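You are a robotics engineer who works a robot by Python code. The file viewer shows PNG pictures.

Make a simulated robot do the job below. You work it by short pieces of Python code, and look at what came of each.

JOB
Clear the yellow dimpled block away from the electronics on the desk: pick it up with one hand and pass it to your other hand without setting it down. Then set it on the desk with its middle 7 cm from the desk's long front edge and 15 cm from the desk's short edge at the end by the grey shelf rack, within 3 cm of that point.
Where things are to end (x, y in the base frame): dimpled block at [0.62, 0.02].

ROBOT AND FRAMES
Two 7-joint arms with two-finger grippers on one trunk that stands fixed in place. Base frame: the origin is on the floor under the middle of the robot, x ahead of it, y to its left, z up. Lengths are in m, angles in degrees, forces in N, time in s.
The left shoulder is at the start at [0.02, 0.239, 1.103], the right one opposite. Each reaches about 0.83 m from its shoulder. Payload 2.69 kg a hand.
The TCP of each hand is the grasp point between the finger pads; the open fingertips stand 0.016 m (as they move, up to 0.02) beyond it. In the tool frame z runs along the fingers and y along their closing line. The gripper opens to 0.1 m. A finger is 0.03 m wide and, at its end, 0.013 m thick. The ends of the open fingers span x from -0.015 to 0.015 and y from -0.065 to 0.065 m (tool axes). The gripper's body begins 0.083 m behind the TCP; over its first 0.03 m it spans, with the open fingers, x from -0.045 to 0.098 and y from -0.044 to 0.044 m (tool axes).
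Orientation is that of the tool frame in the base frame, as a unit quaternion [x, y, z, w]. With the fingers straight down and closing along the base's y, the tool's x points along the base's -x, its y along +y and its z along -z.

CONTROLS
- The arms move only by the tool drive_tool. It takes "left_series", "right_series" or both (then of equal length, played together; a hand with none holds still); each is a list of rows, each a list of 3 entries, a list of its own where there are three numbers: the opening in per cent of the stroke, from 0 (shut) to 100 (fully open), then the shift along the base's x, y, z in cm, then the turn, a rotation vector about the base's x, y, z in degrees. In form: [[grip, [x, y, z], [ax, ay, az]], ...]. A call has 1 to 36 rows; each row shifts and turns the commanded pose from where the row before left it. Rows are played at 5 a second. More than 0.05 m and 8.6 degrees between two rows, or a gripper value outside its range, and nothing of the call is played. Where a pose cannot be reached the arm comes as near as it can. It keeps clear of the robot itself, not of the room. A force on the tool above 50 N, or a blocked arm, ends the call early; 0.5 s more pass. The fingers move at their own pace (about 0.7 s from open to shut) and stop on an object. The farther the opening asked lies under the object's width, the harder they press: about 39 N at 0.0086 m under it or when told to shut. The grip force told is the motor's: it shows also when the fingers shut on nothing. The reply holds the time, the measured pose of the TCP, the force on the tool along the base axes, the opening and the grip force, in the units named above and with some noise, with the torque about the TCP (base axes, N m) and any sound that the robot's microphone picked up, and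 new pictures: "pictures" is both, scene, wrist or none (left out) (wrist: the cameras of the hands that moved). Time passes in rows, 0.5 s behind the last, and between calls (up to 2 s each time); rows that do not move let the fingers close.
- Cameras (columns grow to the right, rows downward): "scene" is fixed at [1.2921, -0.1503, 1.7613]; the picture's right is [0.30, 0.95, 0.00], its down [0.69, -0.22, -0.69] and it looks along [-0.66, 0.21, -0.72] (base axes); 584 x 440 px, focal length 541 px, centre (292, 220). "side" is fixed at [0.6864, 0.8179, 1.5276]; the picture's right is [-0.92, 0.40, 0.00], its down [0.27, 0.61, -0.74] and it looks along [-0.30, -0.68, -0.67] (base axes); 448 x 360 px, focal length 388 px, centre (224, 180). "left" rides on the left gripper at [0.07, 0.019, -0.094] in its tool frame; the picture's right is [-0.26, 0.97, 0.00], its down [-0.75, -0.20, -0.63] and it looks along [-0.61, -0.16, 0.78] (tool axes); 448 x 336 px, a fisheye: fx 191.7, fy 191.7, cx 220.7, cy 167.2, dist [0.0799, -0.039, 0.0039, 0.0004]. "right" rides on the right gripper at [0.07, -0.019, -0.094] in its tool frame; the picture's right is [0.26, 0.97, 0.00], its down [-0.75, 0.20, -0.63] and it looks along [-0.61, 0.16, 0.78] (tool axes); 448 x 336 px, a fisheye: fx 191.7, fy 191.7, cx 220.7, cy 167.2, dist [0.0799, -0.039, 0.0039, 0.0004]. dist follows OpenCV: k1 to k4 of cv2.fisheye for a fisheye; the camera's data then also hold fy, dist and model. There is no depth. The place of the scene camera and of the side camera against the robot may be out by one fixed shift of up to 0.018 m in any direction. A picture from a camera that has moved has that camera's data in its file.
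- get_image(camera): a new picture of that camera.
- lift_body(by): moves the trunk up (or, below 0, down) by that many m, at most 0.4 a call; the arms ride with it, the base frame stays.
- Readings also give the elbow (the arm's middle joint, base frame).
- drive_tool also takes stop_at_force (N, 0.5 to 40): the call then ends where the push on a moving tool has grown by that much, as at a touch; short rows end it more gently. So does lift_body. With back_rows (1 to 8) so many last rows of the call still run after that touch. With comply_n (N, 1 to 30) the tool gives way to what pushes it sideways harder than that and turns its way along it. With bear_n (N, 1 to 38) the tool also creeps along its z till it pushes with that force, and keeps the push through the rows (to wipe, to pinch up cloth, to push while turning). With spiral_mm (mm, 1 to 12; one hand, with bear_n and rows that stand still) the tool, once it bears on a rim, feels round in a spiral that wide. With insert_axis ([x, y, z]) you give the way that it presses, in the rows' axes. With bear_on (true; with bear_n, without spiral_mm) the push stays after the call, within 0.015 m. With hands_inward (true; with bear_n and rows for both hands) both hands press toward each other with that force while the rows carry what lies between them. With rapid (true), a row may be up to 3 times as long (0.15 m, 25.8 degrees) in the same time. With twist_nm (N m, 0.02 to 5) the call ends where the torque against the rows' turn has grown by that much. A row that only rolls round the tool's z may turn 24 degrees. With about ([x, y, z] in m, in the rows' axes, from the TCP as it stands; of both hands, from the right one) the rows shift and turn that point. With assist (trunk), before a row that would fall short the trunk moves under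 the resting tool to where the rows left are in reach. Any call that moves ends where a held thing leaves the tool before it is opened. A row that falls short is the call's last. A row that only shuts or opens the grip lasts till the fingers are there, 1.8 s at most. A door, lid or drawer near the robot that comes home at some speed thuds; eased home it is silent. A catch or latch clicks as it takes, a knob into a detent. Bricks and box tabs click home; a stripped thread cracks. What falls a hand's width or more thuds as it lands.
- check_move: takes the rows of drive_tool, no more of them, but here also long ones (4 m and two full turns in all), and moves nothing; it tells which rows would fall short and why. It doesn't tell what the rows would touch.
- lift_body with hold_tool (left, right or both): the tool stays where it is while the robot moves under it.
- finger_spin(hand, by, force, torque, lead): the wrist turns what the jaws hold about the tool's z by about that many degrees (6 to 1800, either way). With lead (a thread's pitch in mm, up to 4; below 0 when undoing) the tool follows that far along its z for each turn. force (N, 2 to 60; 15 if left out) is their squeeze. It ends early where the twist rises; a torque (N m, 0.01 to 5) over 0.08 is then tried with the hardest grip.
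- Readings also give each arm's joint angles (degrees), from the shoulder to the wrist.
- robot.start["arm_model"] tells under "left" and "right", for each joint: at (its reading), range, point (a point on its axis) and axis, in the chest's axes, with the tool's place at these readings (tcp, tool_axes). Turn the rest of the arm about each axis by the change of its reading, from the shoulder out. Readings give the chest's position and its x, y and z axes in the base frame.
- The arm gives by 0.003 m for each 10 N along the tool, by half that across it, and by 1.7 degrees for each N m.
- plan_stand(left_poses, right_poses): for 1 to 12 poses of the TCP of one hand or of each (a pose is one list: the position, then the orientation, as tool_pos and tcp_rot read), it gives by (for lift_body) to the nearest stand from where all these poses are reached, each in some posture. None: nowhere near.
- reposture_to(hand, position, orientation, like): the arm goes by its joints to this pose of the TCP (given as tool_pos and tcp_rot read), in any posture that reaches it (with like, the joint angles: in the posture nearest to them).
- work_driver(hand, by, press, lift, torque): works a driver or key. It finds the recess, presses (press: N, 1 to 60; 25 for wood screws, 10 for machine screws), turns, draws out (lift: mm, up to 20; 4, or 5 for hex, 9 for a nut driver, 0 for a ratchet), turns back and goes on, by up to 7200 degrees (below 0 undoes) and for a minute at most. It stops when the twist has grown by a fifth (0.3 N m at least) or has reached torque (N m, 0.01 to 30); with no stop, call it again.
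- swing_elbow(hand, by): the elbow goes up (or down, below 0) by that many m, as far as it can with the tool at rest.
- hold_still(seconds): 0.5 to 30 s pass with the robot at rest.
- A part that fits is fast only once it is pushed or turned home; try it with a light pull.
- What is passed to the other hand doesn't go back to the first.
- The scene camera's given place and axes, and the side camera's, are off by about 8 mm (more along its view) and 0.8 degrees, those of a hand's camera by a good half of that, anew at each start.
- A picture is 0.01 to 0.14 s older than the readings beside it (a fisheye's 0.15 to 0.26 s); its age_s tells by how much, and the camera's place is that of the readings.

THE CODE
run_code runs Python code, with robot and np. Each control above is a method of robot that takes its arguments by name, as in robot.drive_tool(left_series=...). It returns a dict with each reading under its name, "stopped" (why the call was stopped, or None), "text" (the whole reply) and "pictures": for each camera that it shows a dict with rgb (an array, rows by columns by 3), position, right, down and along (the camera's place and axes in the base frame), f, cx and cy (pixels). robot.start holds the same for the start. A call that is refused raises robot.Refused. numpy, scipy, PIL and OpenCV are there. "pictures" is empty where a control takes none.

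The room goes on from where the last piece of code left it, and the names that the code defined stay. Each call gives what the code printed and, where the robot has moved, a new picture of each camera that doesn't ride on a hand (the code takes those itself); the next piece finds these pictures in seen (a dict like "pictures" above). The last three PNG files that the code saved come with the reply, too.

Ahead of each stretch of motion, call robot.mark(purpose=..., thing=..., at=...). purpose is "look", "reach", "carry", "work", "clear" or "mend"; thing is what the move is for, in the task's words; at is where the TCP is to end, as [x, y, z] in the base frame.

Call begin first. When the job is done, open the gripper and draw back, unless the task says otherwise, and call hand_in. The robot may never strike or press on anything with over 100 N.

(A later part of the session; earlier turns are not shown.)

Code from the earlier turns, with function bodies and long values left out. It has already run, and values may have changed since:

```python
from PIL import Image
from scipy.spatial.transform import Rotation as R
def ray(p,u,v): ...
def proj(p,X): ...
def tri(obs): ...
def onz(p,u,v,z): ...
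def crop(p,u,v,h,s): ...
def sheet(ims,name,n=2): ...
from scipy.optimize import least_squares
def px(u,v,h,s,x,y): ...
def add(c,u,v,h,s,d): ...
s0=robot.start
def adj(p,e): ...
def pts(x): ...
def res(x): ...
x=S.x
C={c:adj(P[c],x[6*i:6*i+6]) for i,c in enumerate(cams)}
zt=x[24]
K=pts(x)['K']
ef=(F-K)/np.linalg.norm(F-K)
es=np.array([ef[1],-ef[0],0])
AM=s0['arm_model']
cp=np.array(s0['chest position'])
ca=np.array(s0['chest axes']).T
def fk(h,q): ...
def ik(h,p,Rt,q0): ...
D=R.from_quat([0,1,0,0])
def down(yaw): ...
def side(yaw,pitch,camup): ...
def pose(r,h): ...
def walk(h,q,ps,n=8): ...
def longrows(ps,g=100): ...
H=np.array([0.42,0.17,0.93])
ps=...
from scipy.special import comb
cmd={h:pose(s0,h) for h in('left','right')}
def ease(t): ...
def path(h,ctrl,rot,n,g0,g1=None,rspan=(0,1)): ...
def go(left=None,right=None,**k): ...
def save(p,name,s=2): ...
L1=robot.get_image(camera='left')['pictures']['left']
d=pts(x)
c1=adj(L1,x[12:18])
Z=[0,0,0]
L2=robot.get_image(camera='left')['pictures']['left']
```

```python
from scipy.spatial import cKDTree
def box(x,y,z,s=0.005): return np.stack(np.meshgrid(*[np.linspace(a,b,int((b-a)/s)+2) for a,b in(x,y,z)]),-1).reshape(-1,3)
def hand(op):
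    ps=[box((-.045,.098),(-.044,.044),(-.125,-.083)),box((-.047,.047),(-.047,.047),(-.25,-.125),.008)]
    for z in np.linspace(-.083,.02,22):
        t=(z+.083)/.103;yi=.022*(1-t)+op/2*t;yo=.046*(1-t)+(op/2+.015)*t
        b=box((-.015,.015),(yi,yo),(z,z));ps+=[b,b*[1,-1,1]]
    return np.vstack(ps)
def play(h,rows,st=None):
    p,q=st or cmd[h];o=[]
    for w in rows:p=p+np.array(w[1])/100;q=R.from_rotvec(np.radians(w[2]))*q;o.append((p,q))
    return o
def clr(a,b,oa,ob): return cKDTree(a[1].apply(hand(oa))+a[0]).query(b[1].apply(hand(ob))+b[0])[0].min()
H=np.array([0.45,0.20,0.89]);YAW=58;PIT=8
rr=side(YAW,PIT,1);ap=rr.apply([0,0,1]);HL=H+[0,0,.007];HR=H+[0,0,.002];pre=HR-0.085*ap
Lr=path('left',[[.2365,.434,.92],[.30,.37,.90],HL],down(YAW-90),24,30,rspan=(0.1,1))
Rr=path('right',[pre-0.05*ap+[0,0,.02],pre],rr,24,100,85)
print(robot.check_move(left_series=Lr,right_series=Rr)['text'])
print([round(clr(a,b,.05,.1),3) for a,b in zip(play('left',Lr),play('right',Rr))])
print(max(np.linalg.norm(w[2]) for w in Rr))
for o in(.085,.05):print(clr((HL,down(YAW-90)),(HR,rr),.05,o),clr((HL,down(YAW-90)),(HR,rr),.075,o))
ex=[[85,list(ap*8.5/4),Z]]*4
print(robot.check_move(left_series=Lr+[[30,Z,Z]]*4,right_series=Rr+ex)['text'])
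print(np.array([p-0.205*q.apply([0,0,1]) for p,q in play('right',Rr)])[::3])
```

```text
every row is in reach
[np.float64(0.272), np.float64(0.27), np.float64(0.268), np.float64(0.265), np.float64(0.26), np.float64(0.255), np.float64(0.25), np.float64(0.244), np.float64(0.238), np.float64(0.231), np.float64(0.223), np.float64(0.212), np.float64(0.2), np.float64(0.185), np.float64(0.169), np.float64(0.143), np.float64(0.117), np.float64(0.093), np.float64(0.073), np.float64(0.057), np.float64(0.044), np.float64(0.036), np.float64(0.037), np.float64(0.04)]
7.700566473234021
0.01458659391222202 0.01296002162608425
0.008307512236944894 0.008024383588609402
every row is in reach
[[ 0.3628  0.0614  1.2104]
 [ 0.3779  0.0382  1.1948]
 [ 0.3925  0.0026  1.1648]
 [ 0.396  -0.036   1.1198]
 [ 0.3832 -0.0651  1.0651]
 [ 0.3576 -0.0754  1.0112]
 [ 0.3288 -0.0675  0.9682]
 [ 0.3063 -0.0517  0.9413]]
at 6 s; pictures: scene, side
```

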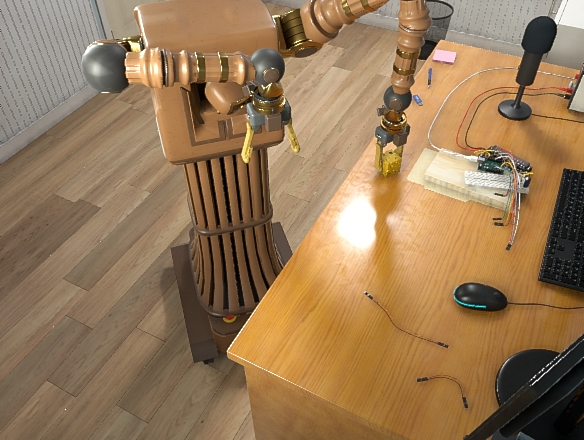

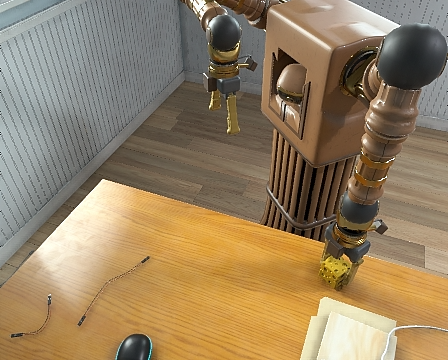

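```python
robot.mark(purpose='carry',thing='yellow dimpled block',at=[float(v) for v in HL])
r=go(left=Lr,right=Rr)
L3=robot.get_image(camera='left')['pictures']['left'];save(L3,'l3.png',3)
R3=robot.get_image(camera='right')['pictures']['right'];save(R3,'r3.png',3)
print(cmd['left'][0],cmd['right'][0],cmd['right'][1].as_quat())
```

```text
time_s: 11.8
left_tool_pos: [0.4483, 0.2008, 0.8961]
left_tcp_rot: [0.276, 0.961, -0.005, 0.001]
left_ft_force: [0.0, 0.1, -0.8]
left_ft_torque: [-0.01, 0.0, -0.04]
left_opening: 0.0499
left_grip_force: 39.2
left_joint angles: [142.5, -7.5, 0.6, 108.6, 10.9, -33.1, -36.1]
left_elbow: [0.2391, 0.1953, 1.3407]
right_tool_pos: [0.4026, 0.1292, 0.9057]
right_tcp_rot: [0.66, 0.366, 0.573, -0.318]
right_ft_force: [-0.8, 0.1, 0.2]
right_ft_torque: [0.0, -0.03, 0.02]
right_opening: 0.0849
right_grip_force: 0.1
right_joint angles: [33.0, 18.8, 115.1, 119.7, 5.4, 35.8, 32.1]
right_elbow: [0.205, -0.3166, 0.8446]
left joints allow a turn about the tool's z of: [190.0, -50.0]
right joints allow a turn about the tool's z of: [110.0, -300.0]
trunk travel left (down, up): [-0.329, 0.361]
chest position: [0.0193, -0.0001, 1.1034]
chest axes: [[0.9999, 0.0001, -0.0172], [-0.0001, 1.0, 0.0], [0.0172, 0.0, 0.9999]]
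[0.45  0.2   0.897] [0.4054 0.1286 0.9038] [ 0.6601  0.3659  0.5738 -0.3181]
at 12 s; pictures: scene, side, l3.png, r3.png
```

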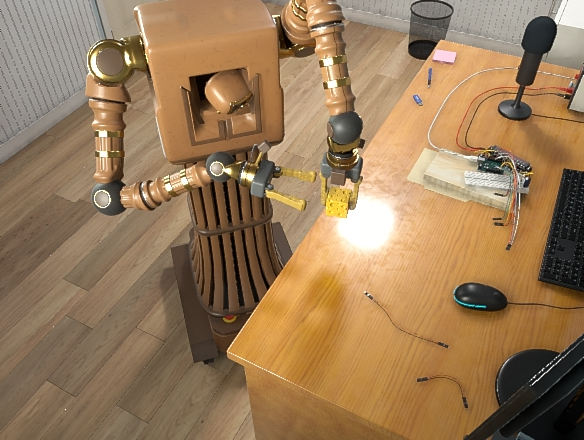

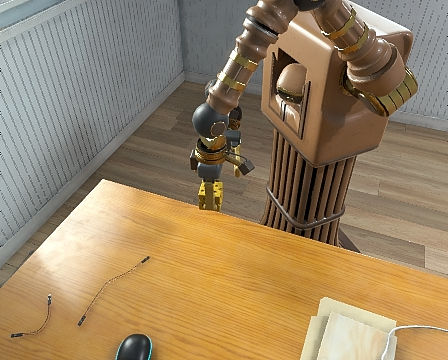

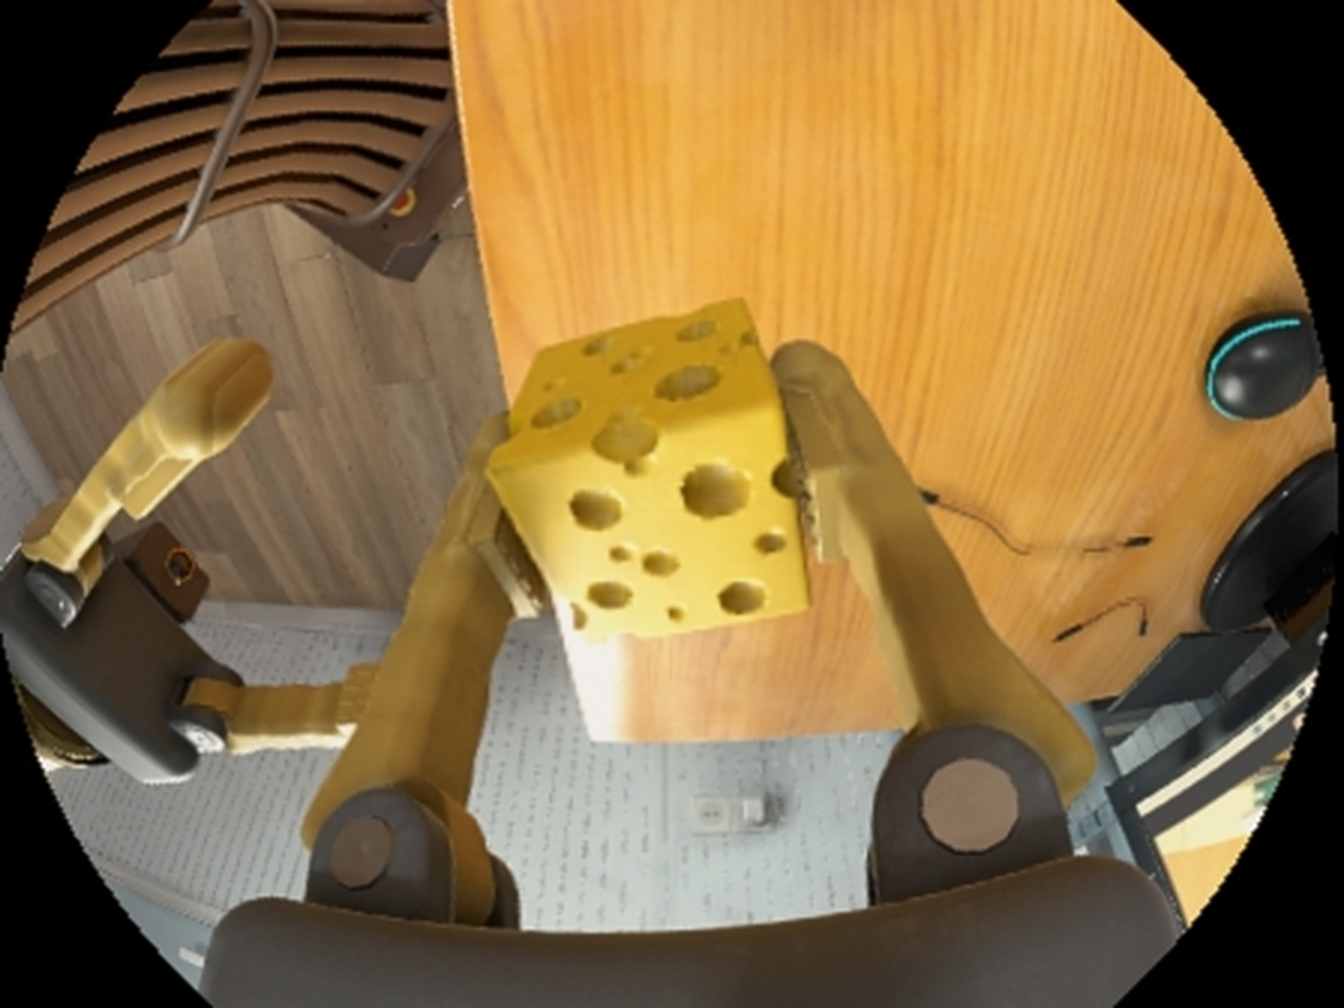

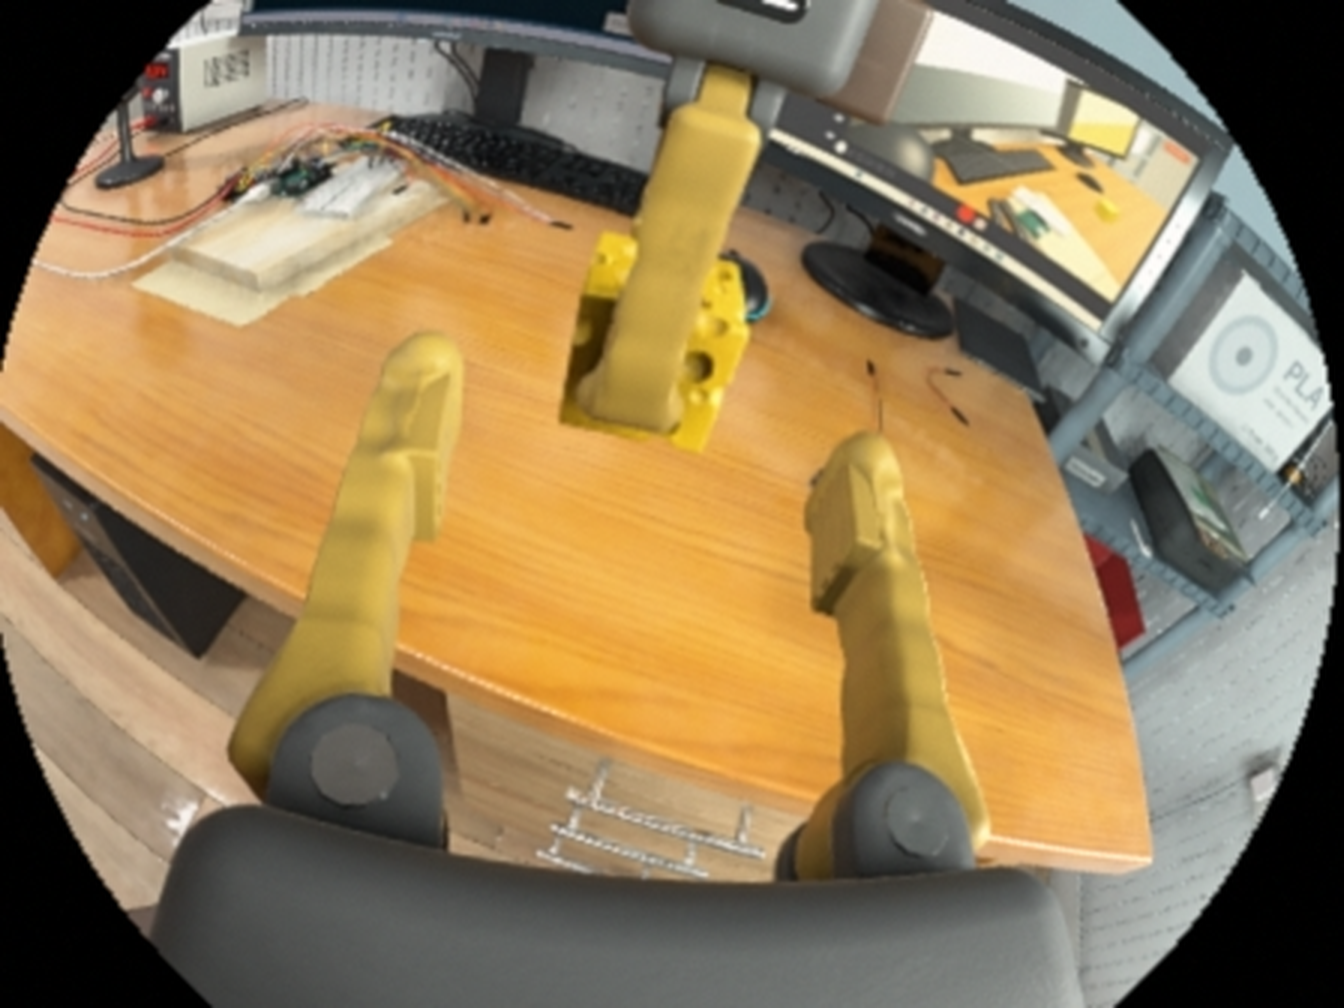

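```python
def cube(c,yaw,w=.049):
    e1=np.array([np.cos(yaw),np.sin(yaw),0]);e2=np.array([-np.sin(yaw),np.cos(yaw),0]);d={}
    for k,(i,j) in dict(A=(-1,-1),B=(1,-1),C=(1,1),D=(-1,1)).items():
        b=c+i*e1*w/2+j*e2*w/2;d[k.lower()]=b-[0,0,w/2];d[k]=b+[0,0,w/2]
    return d
def fit(os,c0,y0):
    f=lambda v:np.concatenate([proj(p,cube(v[:3],v[3])[k])-np.array(uv)/3 for p,o in os for k,uv in o.items()])
    s=least_squares(f,np.r_[c0,np.radians(y0)]);return s.x[:3],np.degrees(s.x[3]),np.abs(s.fun).max()
oL=(L3,dict(A=(486,468),C=(811,607),D=(781,398),a=(538,350),d=(745,296)))
oR=(R3,dict(a=(558,422),b=(703,452),B=(750,327),A=(583,292),D=(602,232)))
for o in([oL],[oR],[oL,oR]):print(fit(o,H,-32))
g=robot.get_image(camera='scene');print({k:v for k,v in g.items() if 'tool_pos' in k})
print(L3['position']-down(-32).apply([0.07,0.019,-0.094]),R3['position']-rr.apply([0.07,-0.019,-0.094]))
print('corner',tri([(L3,592/3,741/3),(R3,1152/3,858/3)]),onz(L3,592/3,741/3,zt),onz(R3,1152/3,858/3,zt))
```

```text
(array([0.4481, 0.2017, 0.8895]), np.float64(-31.796880403867956), np.float64(1.0231504537308638))
(array([0.4495, 0.2045, 0.8886]), np.float64(-30.443623015040743), np.float64(1.3562670677874706))
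(array([0.448 , 0.202 , 0.8901]), np.float64(-31.49422671807037), np.float64(1.8125975647258201))
{}
[0.4478 0.2012 0.8957] [0.4049 0.1279 0.9071]
corner (array([ 0.6621, -0.1172,  0.7599]), [0.0001, 0.0001]) [ 0.6691 -0.1271  0.7537] [ 0.6709 -0.1223  0.7537]
at 12 s; pictures: none, as the robot has not moved
```

```python
HR=np.array([0.4485,0.2018,0.8905])
robot.mark(purpose='reach',thing='yellow dimpled block',at=[float(v) for v in HR])
r=go(right=path('right',[HR],rr,8,85)+[[30,Z,Z]])
L4=robot.get_image(camera='left')['pictures']['left'];save(L4,'l4.png',2)
R4=robot.get_image(camera='right')['pictures']['right'];save(R4,'r4.png',2)
crop(robot.get_image(camera='scene')['pictures']['scene'],320,180,60,7).save('s4.png')
```

```text
time_s: 14.5
left_tool_pos: [0.4453, 0.2013, 0.8953]
left_tcp_rot: [0.276, 0.961, -0.004, -0.001]
left_ft_force: [-5.5, 3.8, -0.5]
left_ft_torque: [-0.02, 0.04, -0.04]
left_opening: 0.0499
left_grip_force: 38.8
left_joint angles: [142.5, -7.5, 0.5, 108.9, 10.9, -33.2, -36.2]
left_elbow: [0.2411, 0.1987, 1.3387]
right_tool_pos: [0.4487, 0.1999, 0.8914]
right_tcp_rot: [0.662, 0.364, 0.574, -0.316]
right_ft_force: [6.1, -3.4, 0.1]
right_ft_torque: [0.05, -0.01, 0.04]
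right_opening: 0.0502
right_grip_force: 39.4
right_joint angles: [37.9, 5.9, 113.6, 100.5, 4.3, 30.6, 32.0]
right_elbow: [0.2261, -0.2456, 0.8513]
right joints allow a turn about the tool's z of: [60.0, -260.0]
trunk travel left (down, up): [-0.329, 0.361]
chest position: [0.0193, -0.0001, 1.1034]
chest axes: [[0.9999, 0.0001, -0.0173], [-0.0001, 1.0, 0.0], [0.0173, 0.0, 0.9999]]
at 15 s; pictures: scene, side, l4.png, r4.png, s4.png
```

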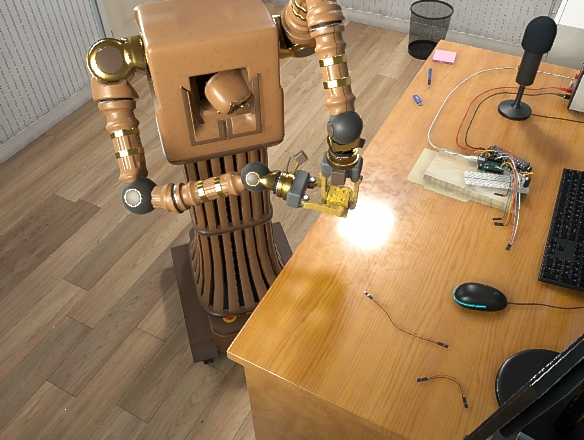

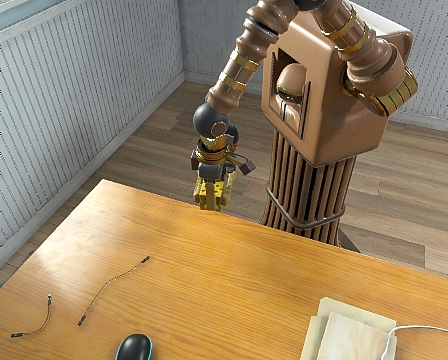

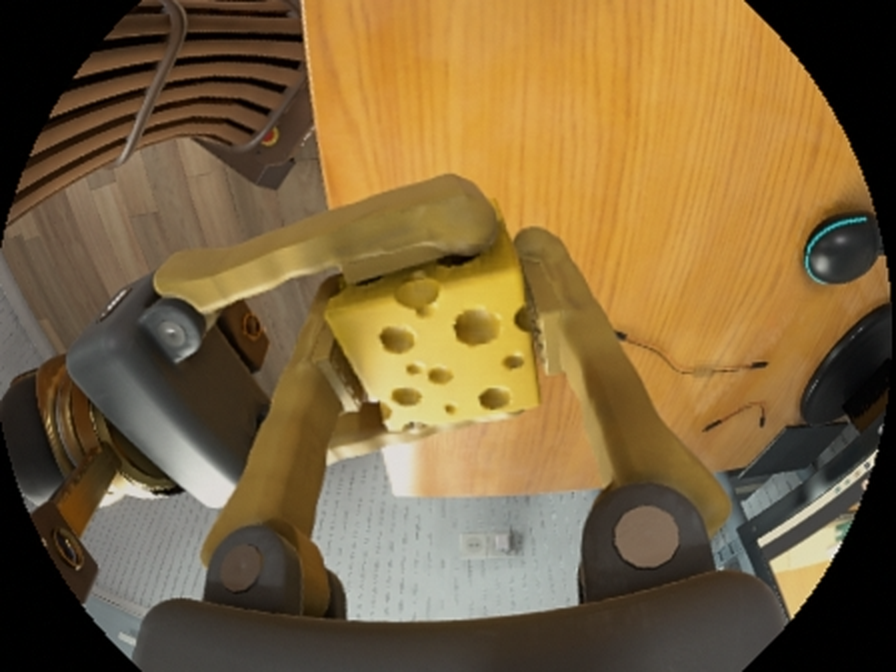

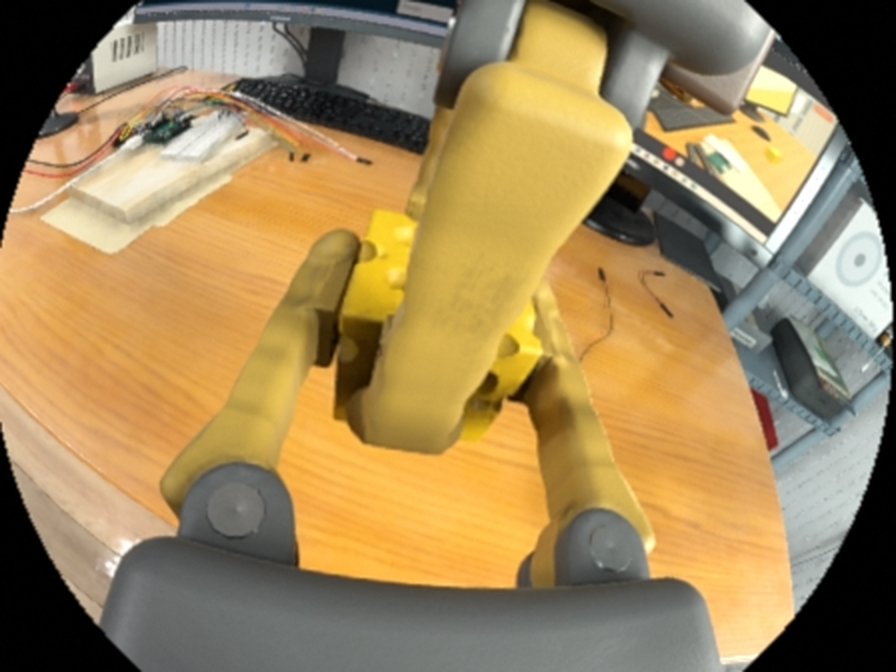

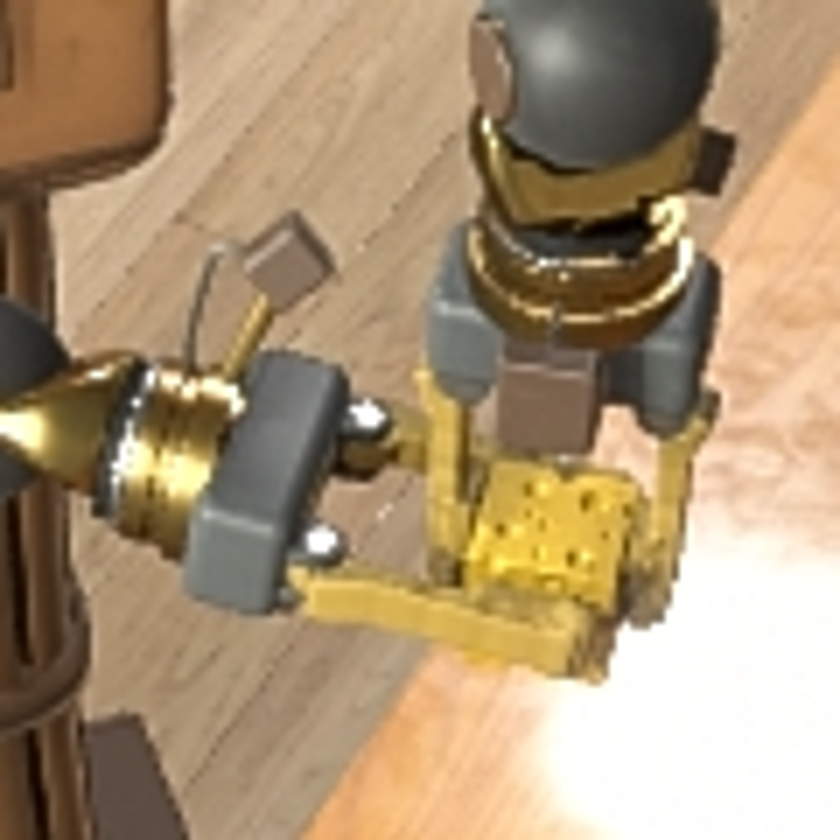

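```python
p0=cmd['left'][0];LE=np.array([0.44,0.29,1.02])
robot.mark(purpose='clear',thing='yellow dimpled block',at=[float(v) for v in LE])
rows=[[74,Z,Z]]+path('left',[p0+[0,0,.07],p0+[0,0,.115],LE],down(-32),9,74)
print([np.round(p-p0,3) for p,q in play('left',rows)])
print(robot.check_move(left_series=rows)['text'])
r=go(left=rows)
R5=robot.get_image(camera='right')['pictures']['right'];save(R5,'r5.png',3)
```

```text
[array([0., 0., 0.]), array([-0.   ,  0.   ,  0.012]), array([-0.   ,  0.   ,  0.031]), array([-0.   ,  0.002,  0.053]), array([-0.001,  0.007,  0.075]), array([-0.002,  0.017,  0.094]), array([-0.004,  0.033,  0.108]), array([-0.006,  0.054,  0.117]), array([-0.008,  0.075,  0.121]), array([-0.01 ,  0.09 ,  0.123])]
every row is in reach
time_s: 19.2
left_tool_pos: [0.4383, 0.2919, 1.021]
left_tcp_rot: [0.277, 0.961, 0.0, -0.001]
left_ft_force: [0.6, 0.0, -0.6]
left_ft_torque: [0.0, -0.02, 0.06]
left_opening: 0.0742
left_grip_force: 0.1
left_joint angles: [158.1, 1.1, -8.3, 106.0, 2.8, -51.3, -41.9]
left_elbow: [0.1638, 0.2491, 1.3912]
right_tool_pos: [0.4468, 0.2018, 0.8914]
right_tcp_rot: [0.661, 0.363, 0.575, -0.317]
right_ft_force: [0.1, 0.1, -1.0]
right_ft_torque: [-0.01, 0.01, -0.03]
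right_opening: 0.0502
right_grip_force: 39.1
right_joint angles: [37.7, 5.7, 113.5, 100.7, 4.2, 30.8, 32.0]
right_elbow: [0.227, -0.2437, 0.8558]
left joints allow a turn about the tool's z of: [180.0, -100.0]
trunk travel left (down, up): [-0.33, 0.36]
chest position: [0.0194, -0.0001, 1.1034]
chest axes: [[0.9999, 0.0, -0.0173], [0.0, 1.0, 0.0], [0.0173, 0.0, 0.9999]]
at 19 s; pictures: scene, side, r5.png
```

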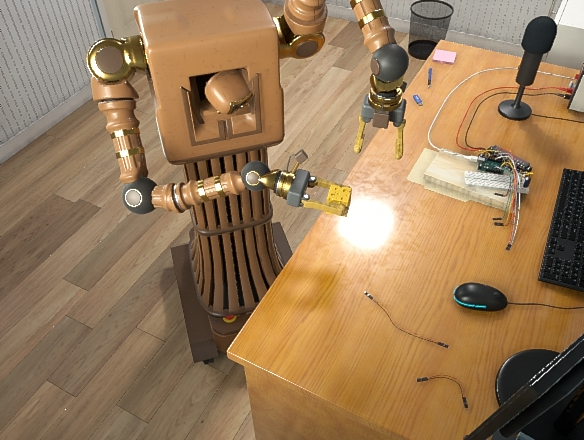

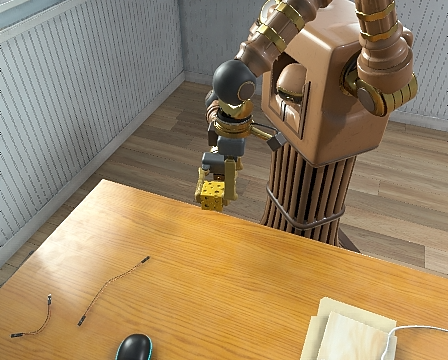

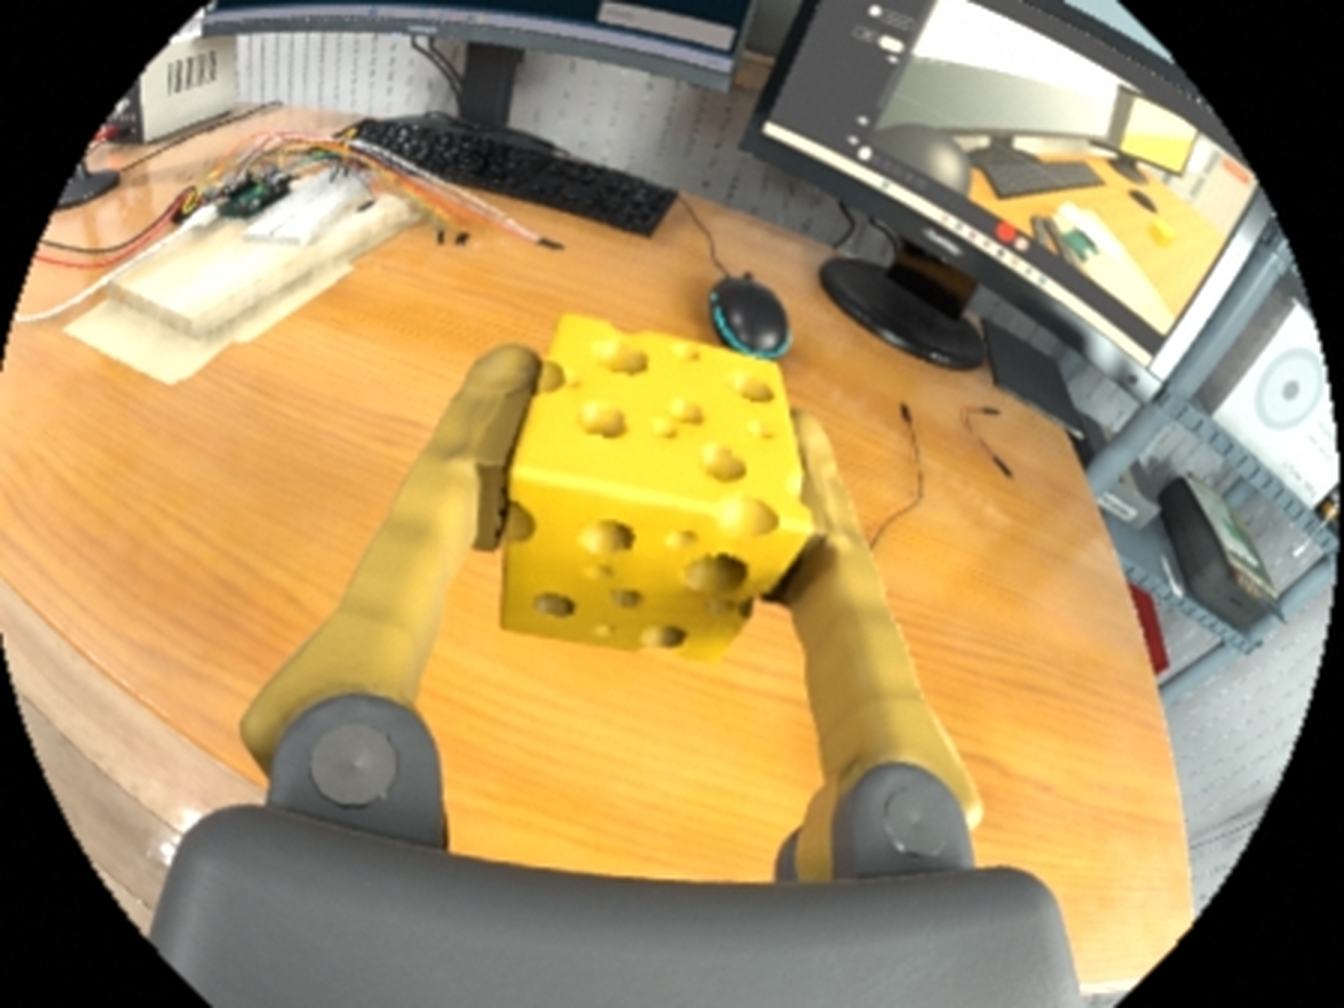

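```python
print(fit([(R5,dict(a=(500,627),b=(720,662),B=(812,527),A=(510,468),D=(562,314),C=(778,364)))],H,-32))
T=np.array([0.617,0.022,0.780]);rp=side(45,PIT,1)
robot.mark(purpose='carry',thing='yellow dimpled block',at=[float(v) for v in T])
rows=path('right',[[.56,.08,.89],[T[0],T[1],.86],T+[0,0,.012]],rp,13,30)
ck=robot.check_move(right_series=rows)['text'];print(ck)
assert 'every row' in ck
r=go(right=rows)
if not r['stopped']:
    r=go(right=[[30,[0,0,-.3],Z]]*7,stop_at_force=3)
R6=robot.get_image(camera='right')['pictures']['right'];save(R6,'r6.png',2)
sheet([crop(robot.get_image(camera='scene')['pictures']['scene'],285,295,50,6),crop(robot.get_image(camera='side')['pictures']['side'],135,190,50,6)],'s6.png')
```

```text
(array([0.445 , 0.2046, 0.887 ]), np.float64(-31.695572253750733), np.float64(1.2260907996100912))
every row is in reach
time_s: 22.3
left_tool_pos: [0.4381, 0.2914, 1.0211]
left_tcp_rot: [0.277, 0.961, 0.0, -0.001]
left_ft_force: [1.2, 0.2, -0.4]
left_ft_torque: [0.02, -0.01, -0.03]
left_opening: 0.0742
left_grip_force: 0.0
left_joint angles: [158.2, 1.1, -8.3, 106.1, 2.8, -51.2, -41.9]
left_elbow: [0.1655, 0.2503, 1.3897]
right_tool_pos: [0.6144, 0.0201, 0.7933]
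right_tcp_rot: [0.697, 0.289, 0.606, -0.252]
right_ft_force: [0.4, -0.7, 0.0]
right_ft_torque: [-0.04, -0.02, -0.02]
right_opening: 0.0502
right_grip_force: 39.0
right_joint angles: [41.6, 19.3, 118.0, 75.0, 14.9, 2.2, 29.5]
right_elbow: [0.2385, -0.321, 0.8765]
right joints allow a turn about the tool's z of: [290.0, -360.0]
trunk travel left (down, up): [-0.33, 0.36]
chest position: [0.0194, -0.0001, 1.1034]
chest axes: [[0.9999, 0.0, -0.0173], [0.0, 1.0, 0.0001], [0.0173, -0.0001, 0.9999]]
time_s: 24.2
left_tool_pos: [0.4381, 0.2896, 1.0185]
left_tcp_rot: [0.277, 0.961, 0.0, -0.001]
left_ft_force: [0.1, 0.2, 0.6]
left_ft_torque: [0.0, 0.0, -0.03]
left_opening: 0.0742
left_grip_force: 0.1
left_joint angles: [158.2, 1.1, -8.2, 106.3, 2.9, -51.0, -41.9]
left_elbow: [0.1655, 0.2503, 1.3897]
right_tool_pos: [0.6144, 0.0213, 0.7795]
right_tcp_rot: [0.696, 0.289, 0.606, -0.253]
right_ft_force: [-0.1, -0.1, 0.8]
right_ft_torque: [0.03, 0.01, 0.02]
right_opening: 0.0502
right_grip_force: 39.4
right_joint angles: [41.0, 18.4, 117.8, 72.2, 14.8, -0.1, 28.8]
right_elbow: [0.2378, -0.3162, 0.8752]
right joints allow a turn about the tool's z of: [200.0, -290.0]
trunk travel left (down, up): [-0.33, 0.36]
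chest position: [0.0193, -0.0001, 1.1034]
chest axes: [[0.9999, 0.0, -0.0172], [0.0, 1.0, 0.0], [0.0172, 0.0, 0.9999]]
stopped in row 7 (right hand): the force on the tool changed by as much as was asked; the commanded pose now lies on the row's line, as far along as the tool got
at 24 s; pictures: scene, side, r6.png, s6.png
```

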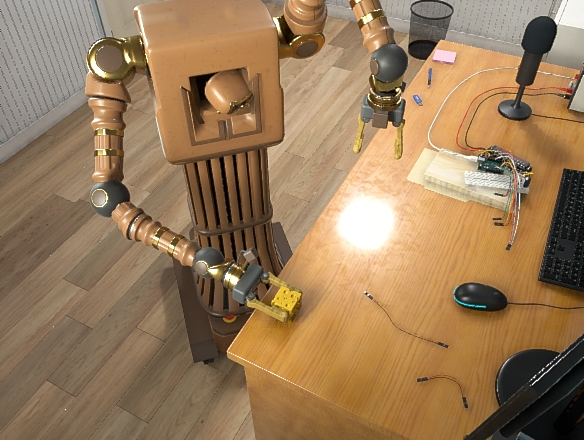

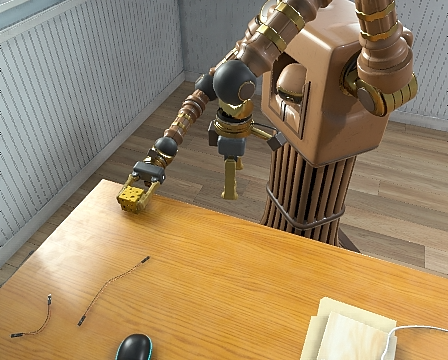

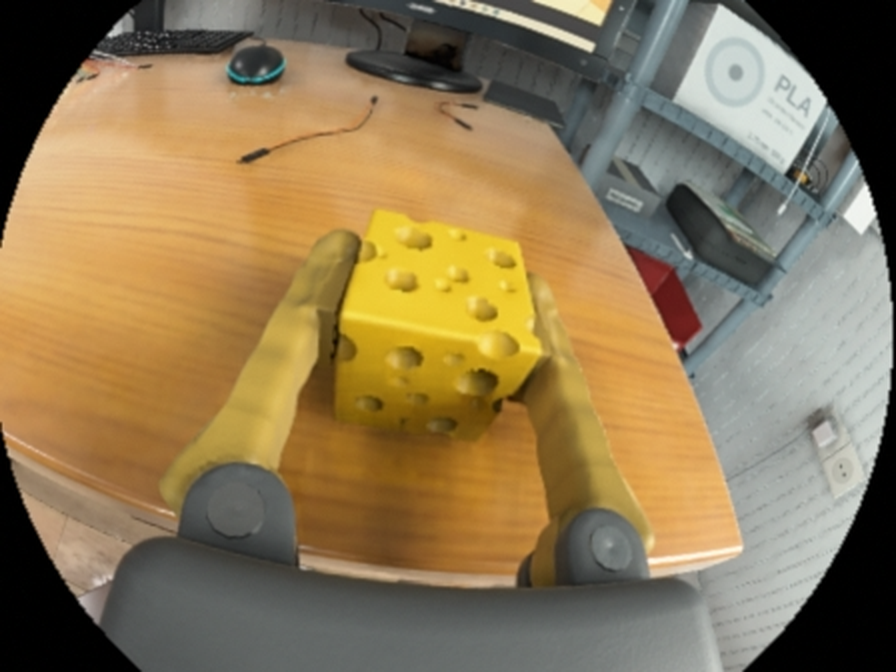

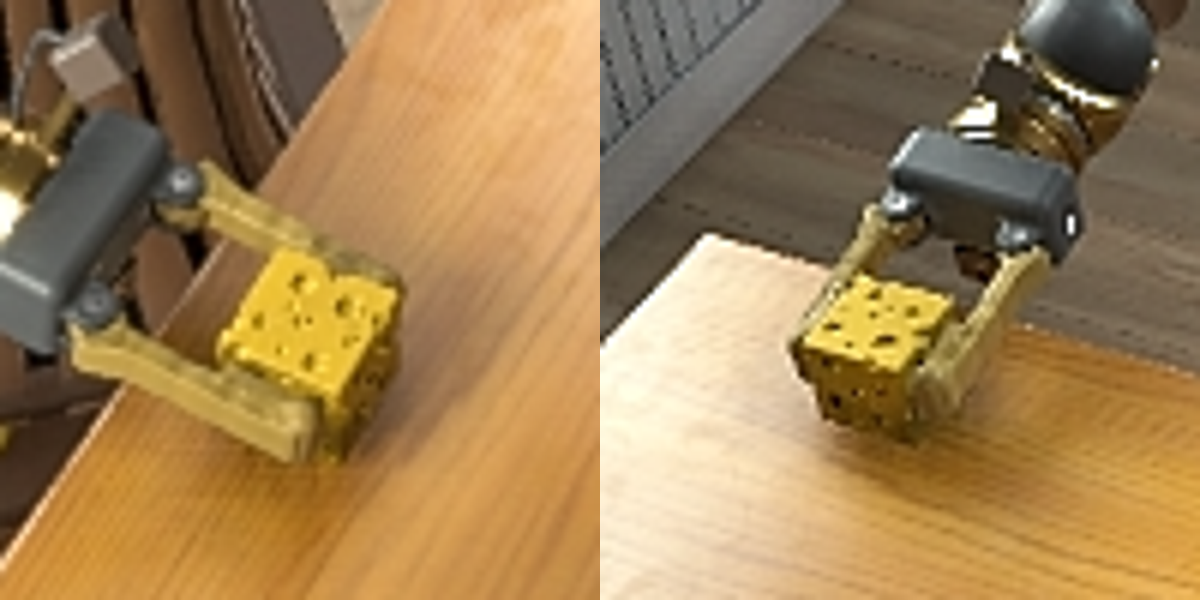

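```python
p0=cmd['right'][0];b=np.array([-.7071,-.7071,0]);RE=p0+0.10*b+[0,0,.10]
robot.mark(purpose='clear',thing='yellow dimpled block',at=[float(v) for v in RE])
rows=[[85,Z,Z]]+path('right',[p0+0.06*b+[0,0,.035],RE],rp,8,85,100)
ck=robot.check_move(right_series=rows)['text'];print(ck)
assert 'every row' in ck
r=go(right=rows)
R7=robot.get_image(camera='right')['pictures']['right'];save(R7,'r7.png',3)
S7=robot.get_image(camera='scene')['pictures']['scene'];D7=robot.get_image(camera='side')['pictures']['side']
sheet([crop(S7,287,303,25,10),crop(D7,131,199,25,10)],'s7.png')
```

```text
every row is in reach
time_s: 26.9
left_tool_pos: [0.4381, 0.2897, 1.0185]
left_tcp_rot: [0.277, 0.961, 0.0, -0.001]
left_ft_force: [0.6, -0.2, 0.6]
left_ft_torque: [0.01, 0.0, -0.01]
left_opening: 0.0742
left_grip_force: 0.2
left_joint angles: [158.2, 1.1, -8.2, 106.3, 2.9, -51.0, -41.9]
left_elbow: [0.1655, 0.2503, 1.3897]
right_tool_pos: [0.5444, -0.049, 0.8817]
right_tcp_rot: [0.699, 0.289, 0.605, -0.249]
right_ft_force: [-0.1, -0.5, -0.6]
right_ft_torque: [0.01, -0.02, 0.03]
right_opening: 0.1001
right_grip_force: 0.1
right_joint angles: [36.8, 38.6, 124.2, 108.1, 17.0, 17.6, 33.7]
right_elbow: [0.1914, -0.4229, 0.9008]
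right joints allow a turn about the tool's z of: [180.0, -360.0]
trunk travel left (down, up): [-0.33, 0.36]
chest position: [0.0193, -0.0001, 1.1034]
chest axes: [[0.9999, 0.0, -0.0173], [0.0, 1.0, 0.0], [0.0173, 0.0, 0.9999]]
at 27 s; pictures: scene, side, r7.png, s7.png
```

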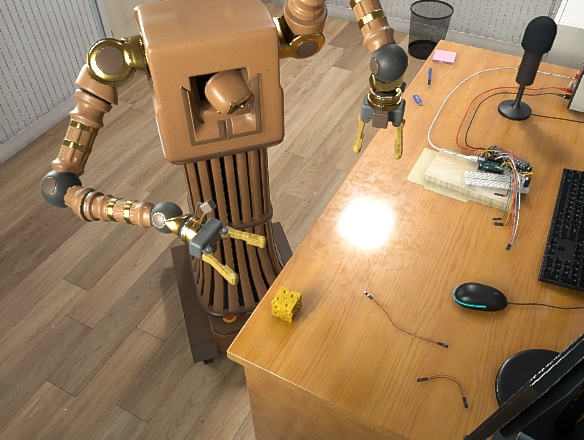

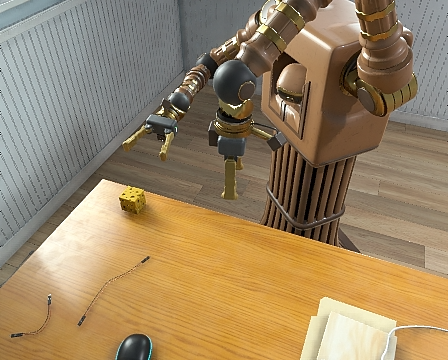

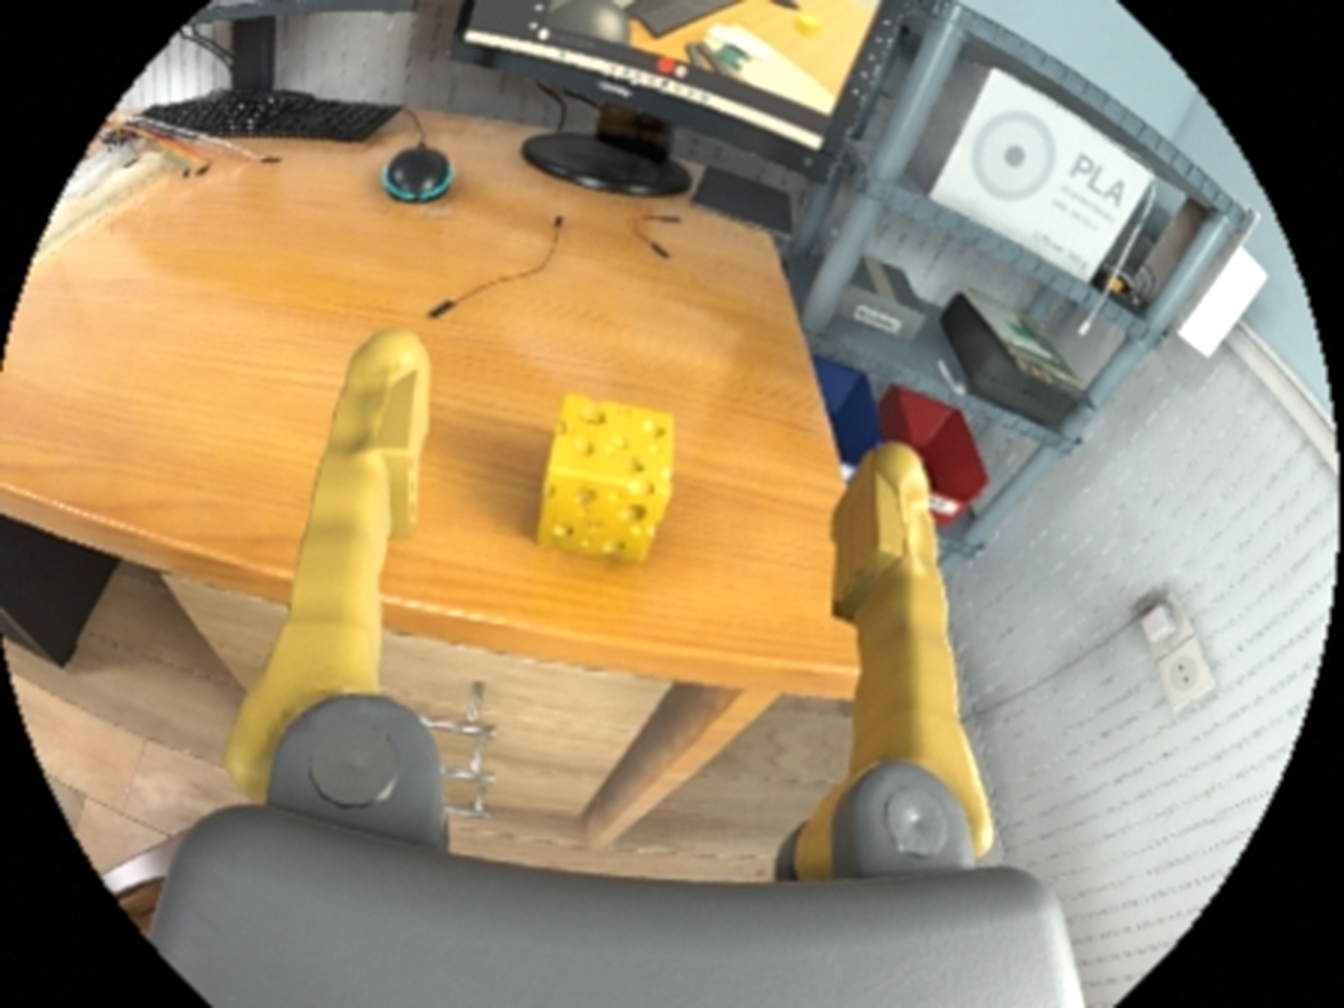

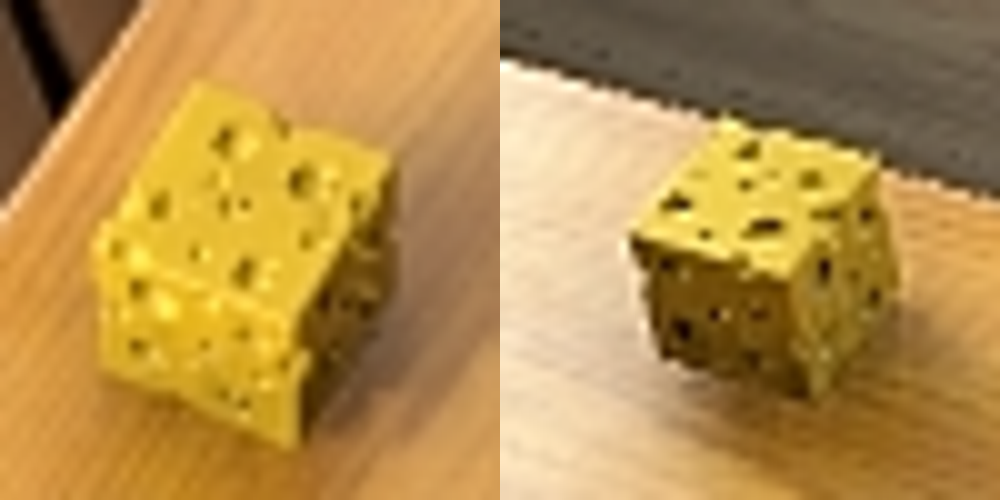

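```python
a=fit([(R7,dict(a=(538,546),b=(647,562),B=(672,483),A=(548,466),D=(567,393),C=(674,411)))],T,-45)
b=fit([(C['scene'],{k:3*px(287,303,25,10,*v) for k,v in dict(A=(197,80),B=(92,238),C=(292,320),D=(393,155),b=(102,372),c=(298,452)).items()})],T,-45)
for f in(a,b):print(f,'from front',(f[0]-K)@es,'from short edge',(f[0]-K)@ef,'off',np.linalg.norm(f[0][:2]-[.62,.02]))
```

```text
(array([0.6134, 0.0232, 0.7815]), np.float64(-42.887350751290754), np.float64(1.948629142319362)) from front 0.06790551772632183 from short edge 0.1483987350326005 off 0.007359025702147299
(array([0.6089, 0.0209, 0.7757]), np.float64(-43.50219079222958), np.float64(0.34906984772374017)) from front 0.063198497146341 from short edge 0.14997423956777195 off 0.011121621942528801
at 27 s; pictures: none, as the robot has not moved
```

Request:
hand_in()

```text
Handed in.
```

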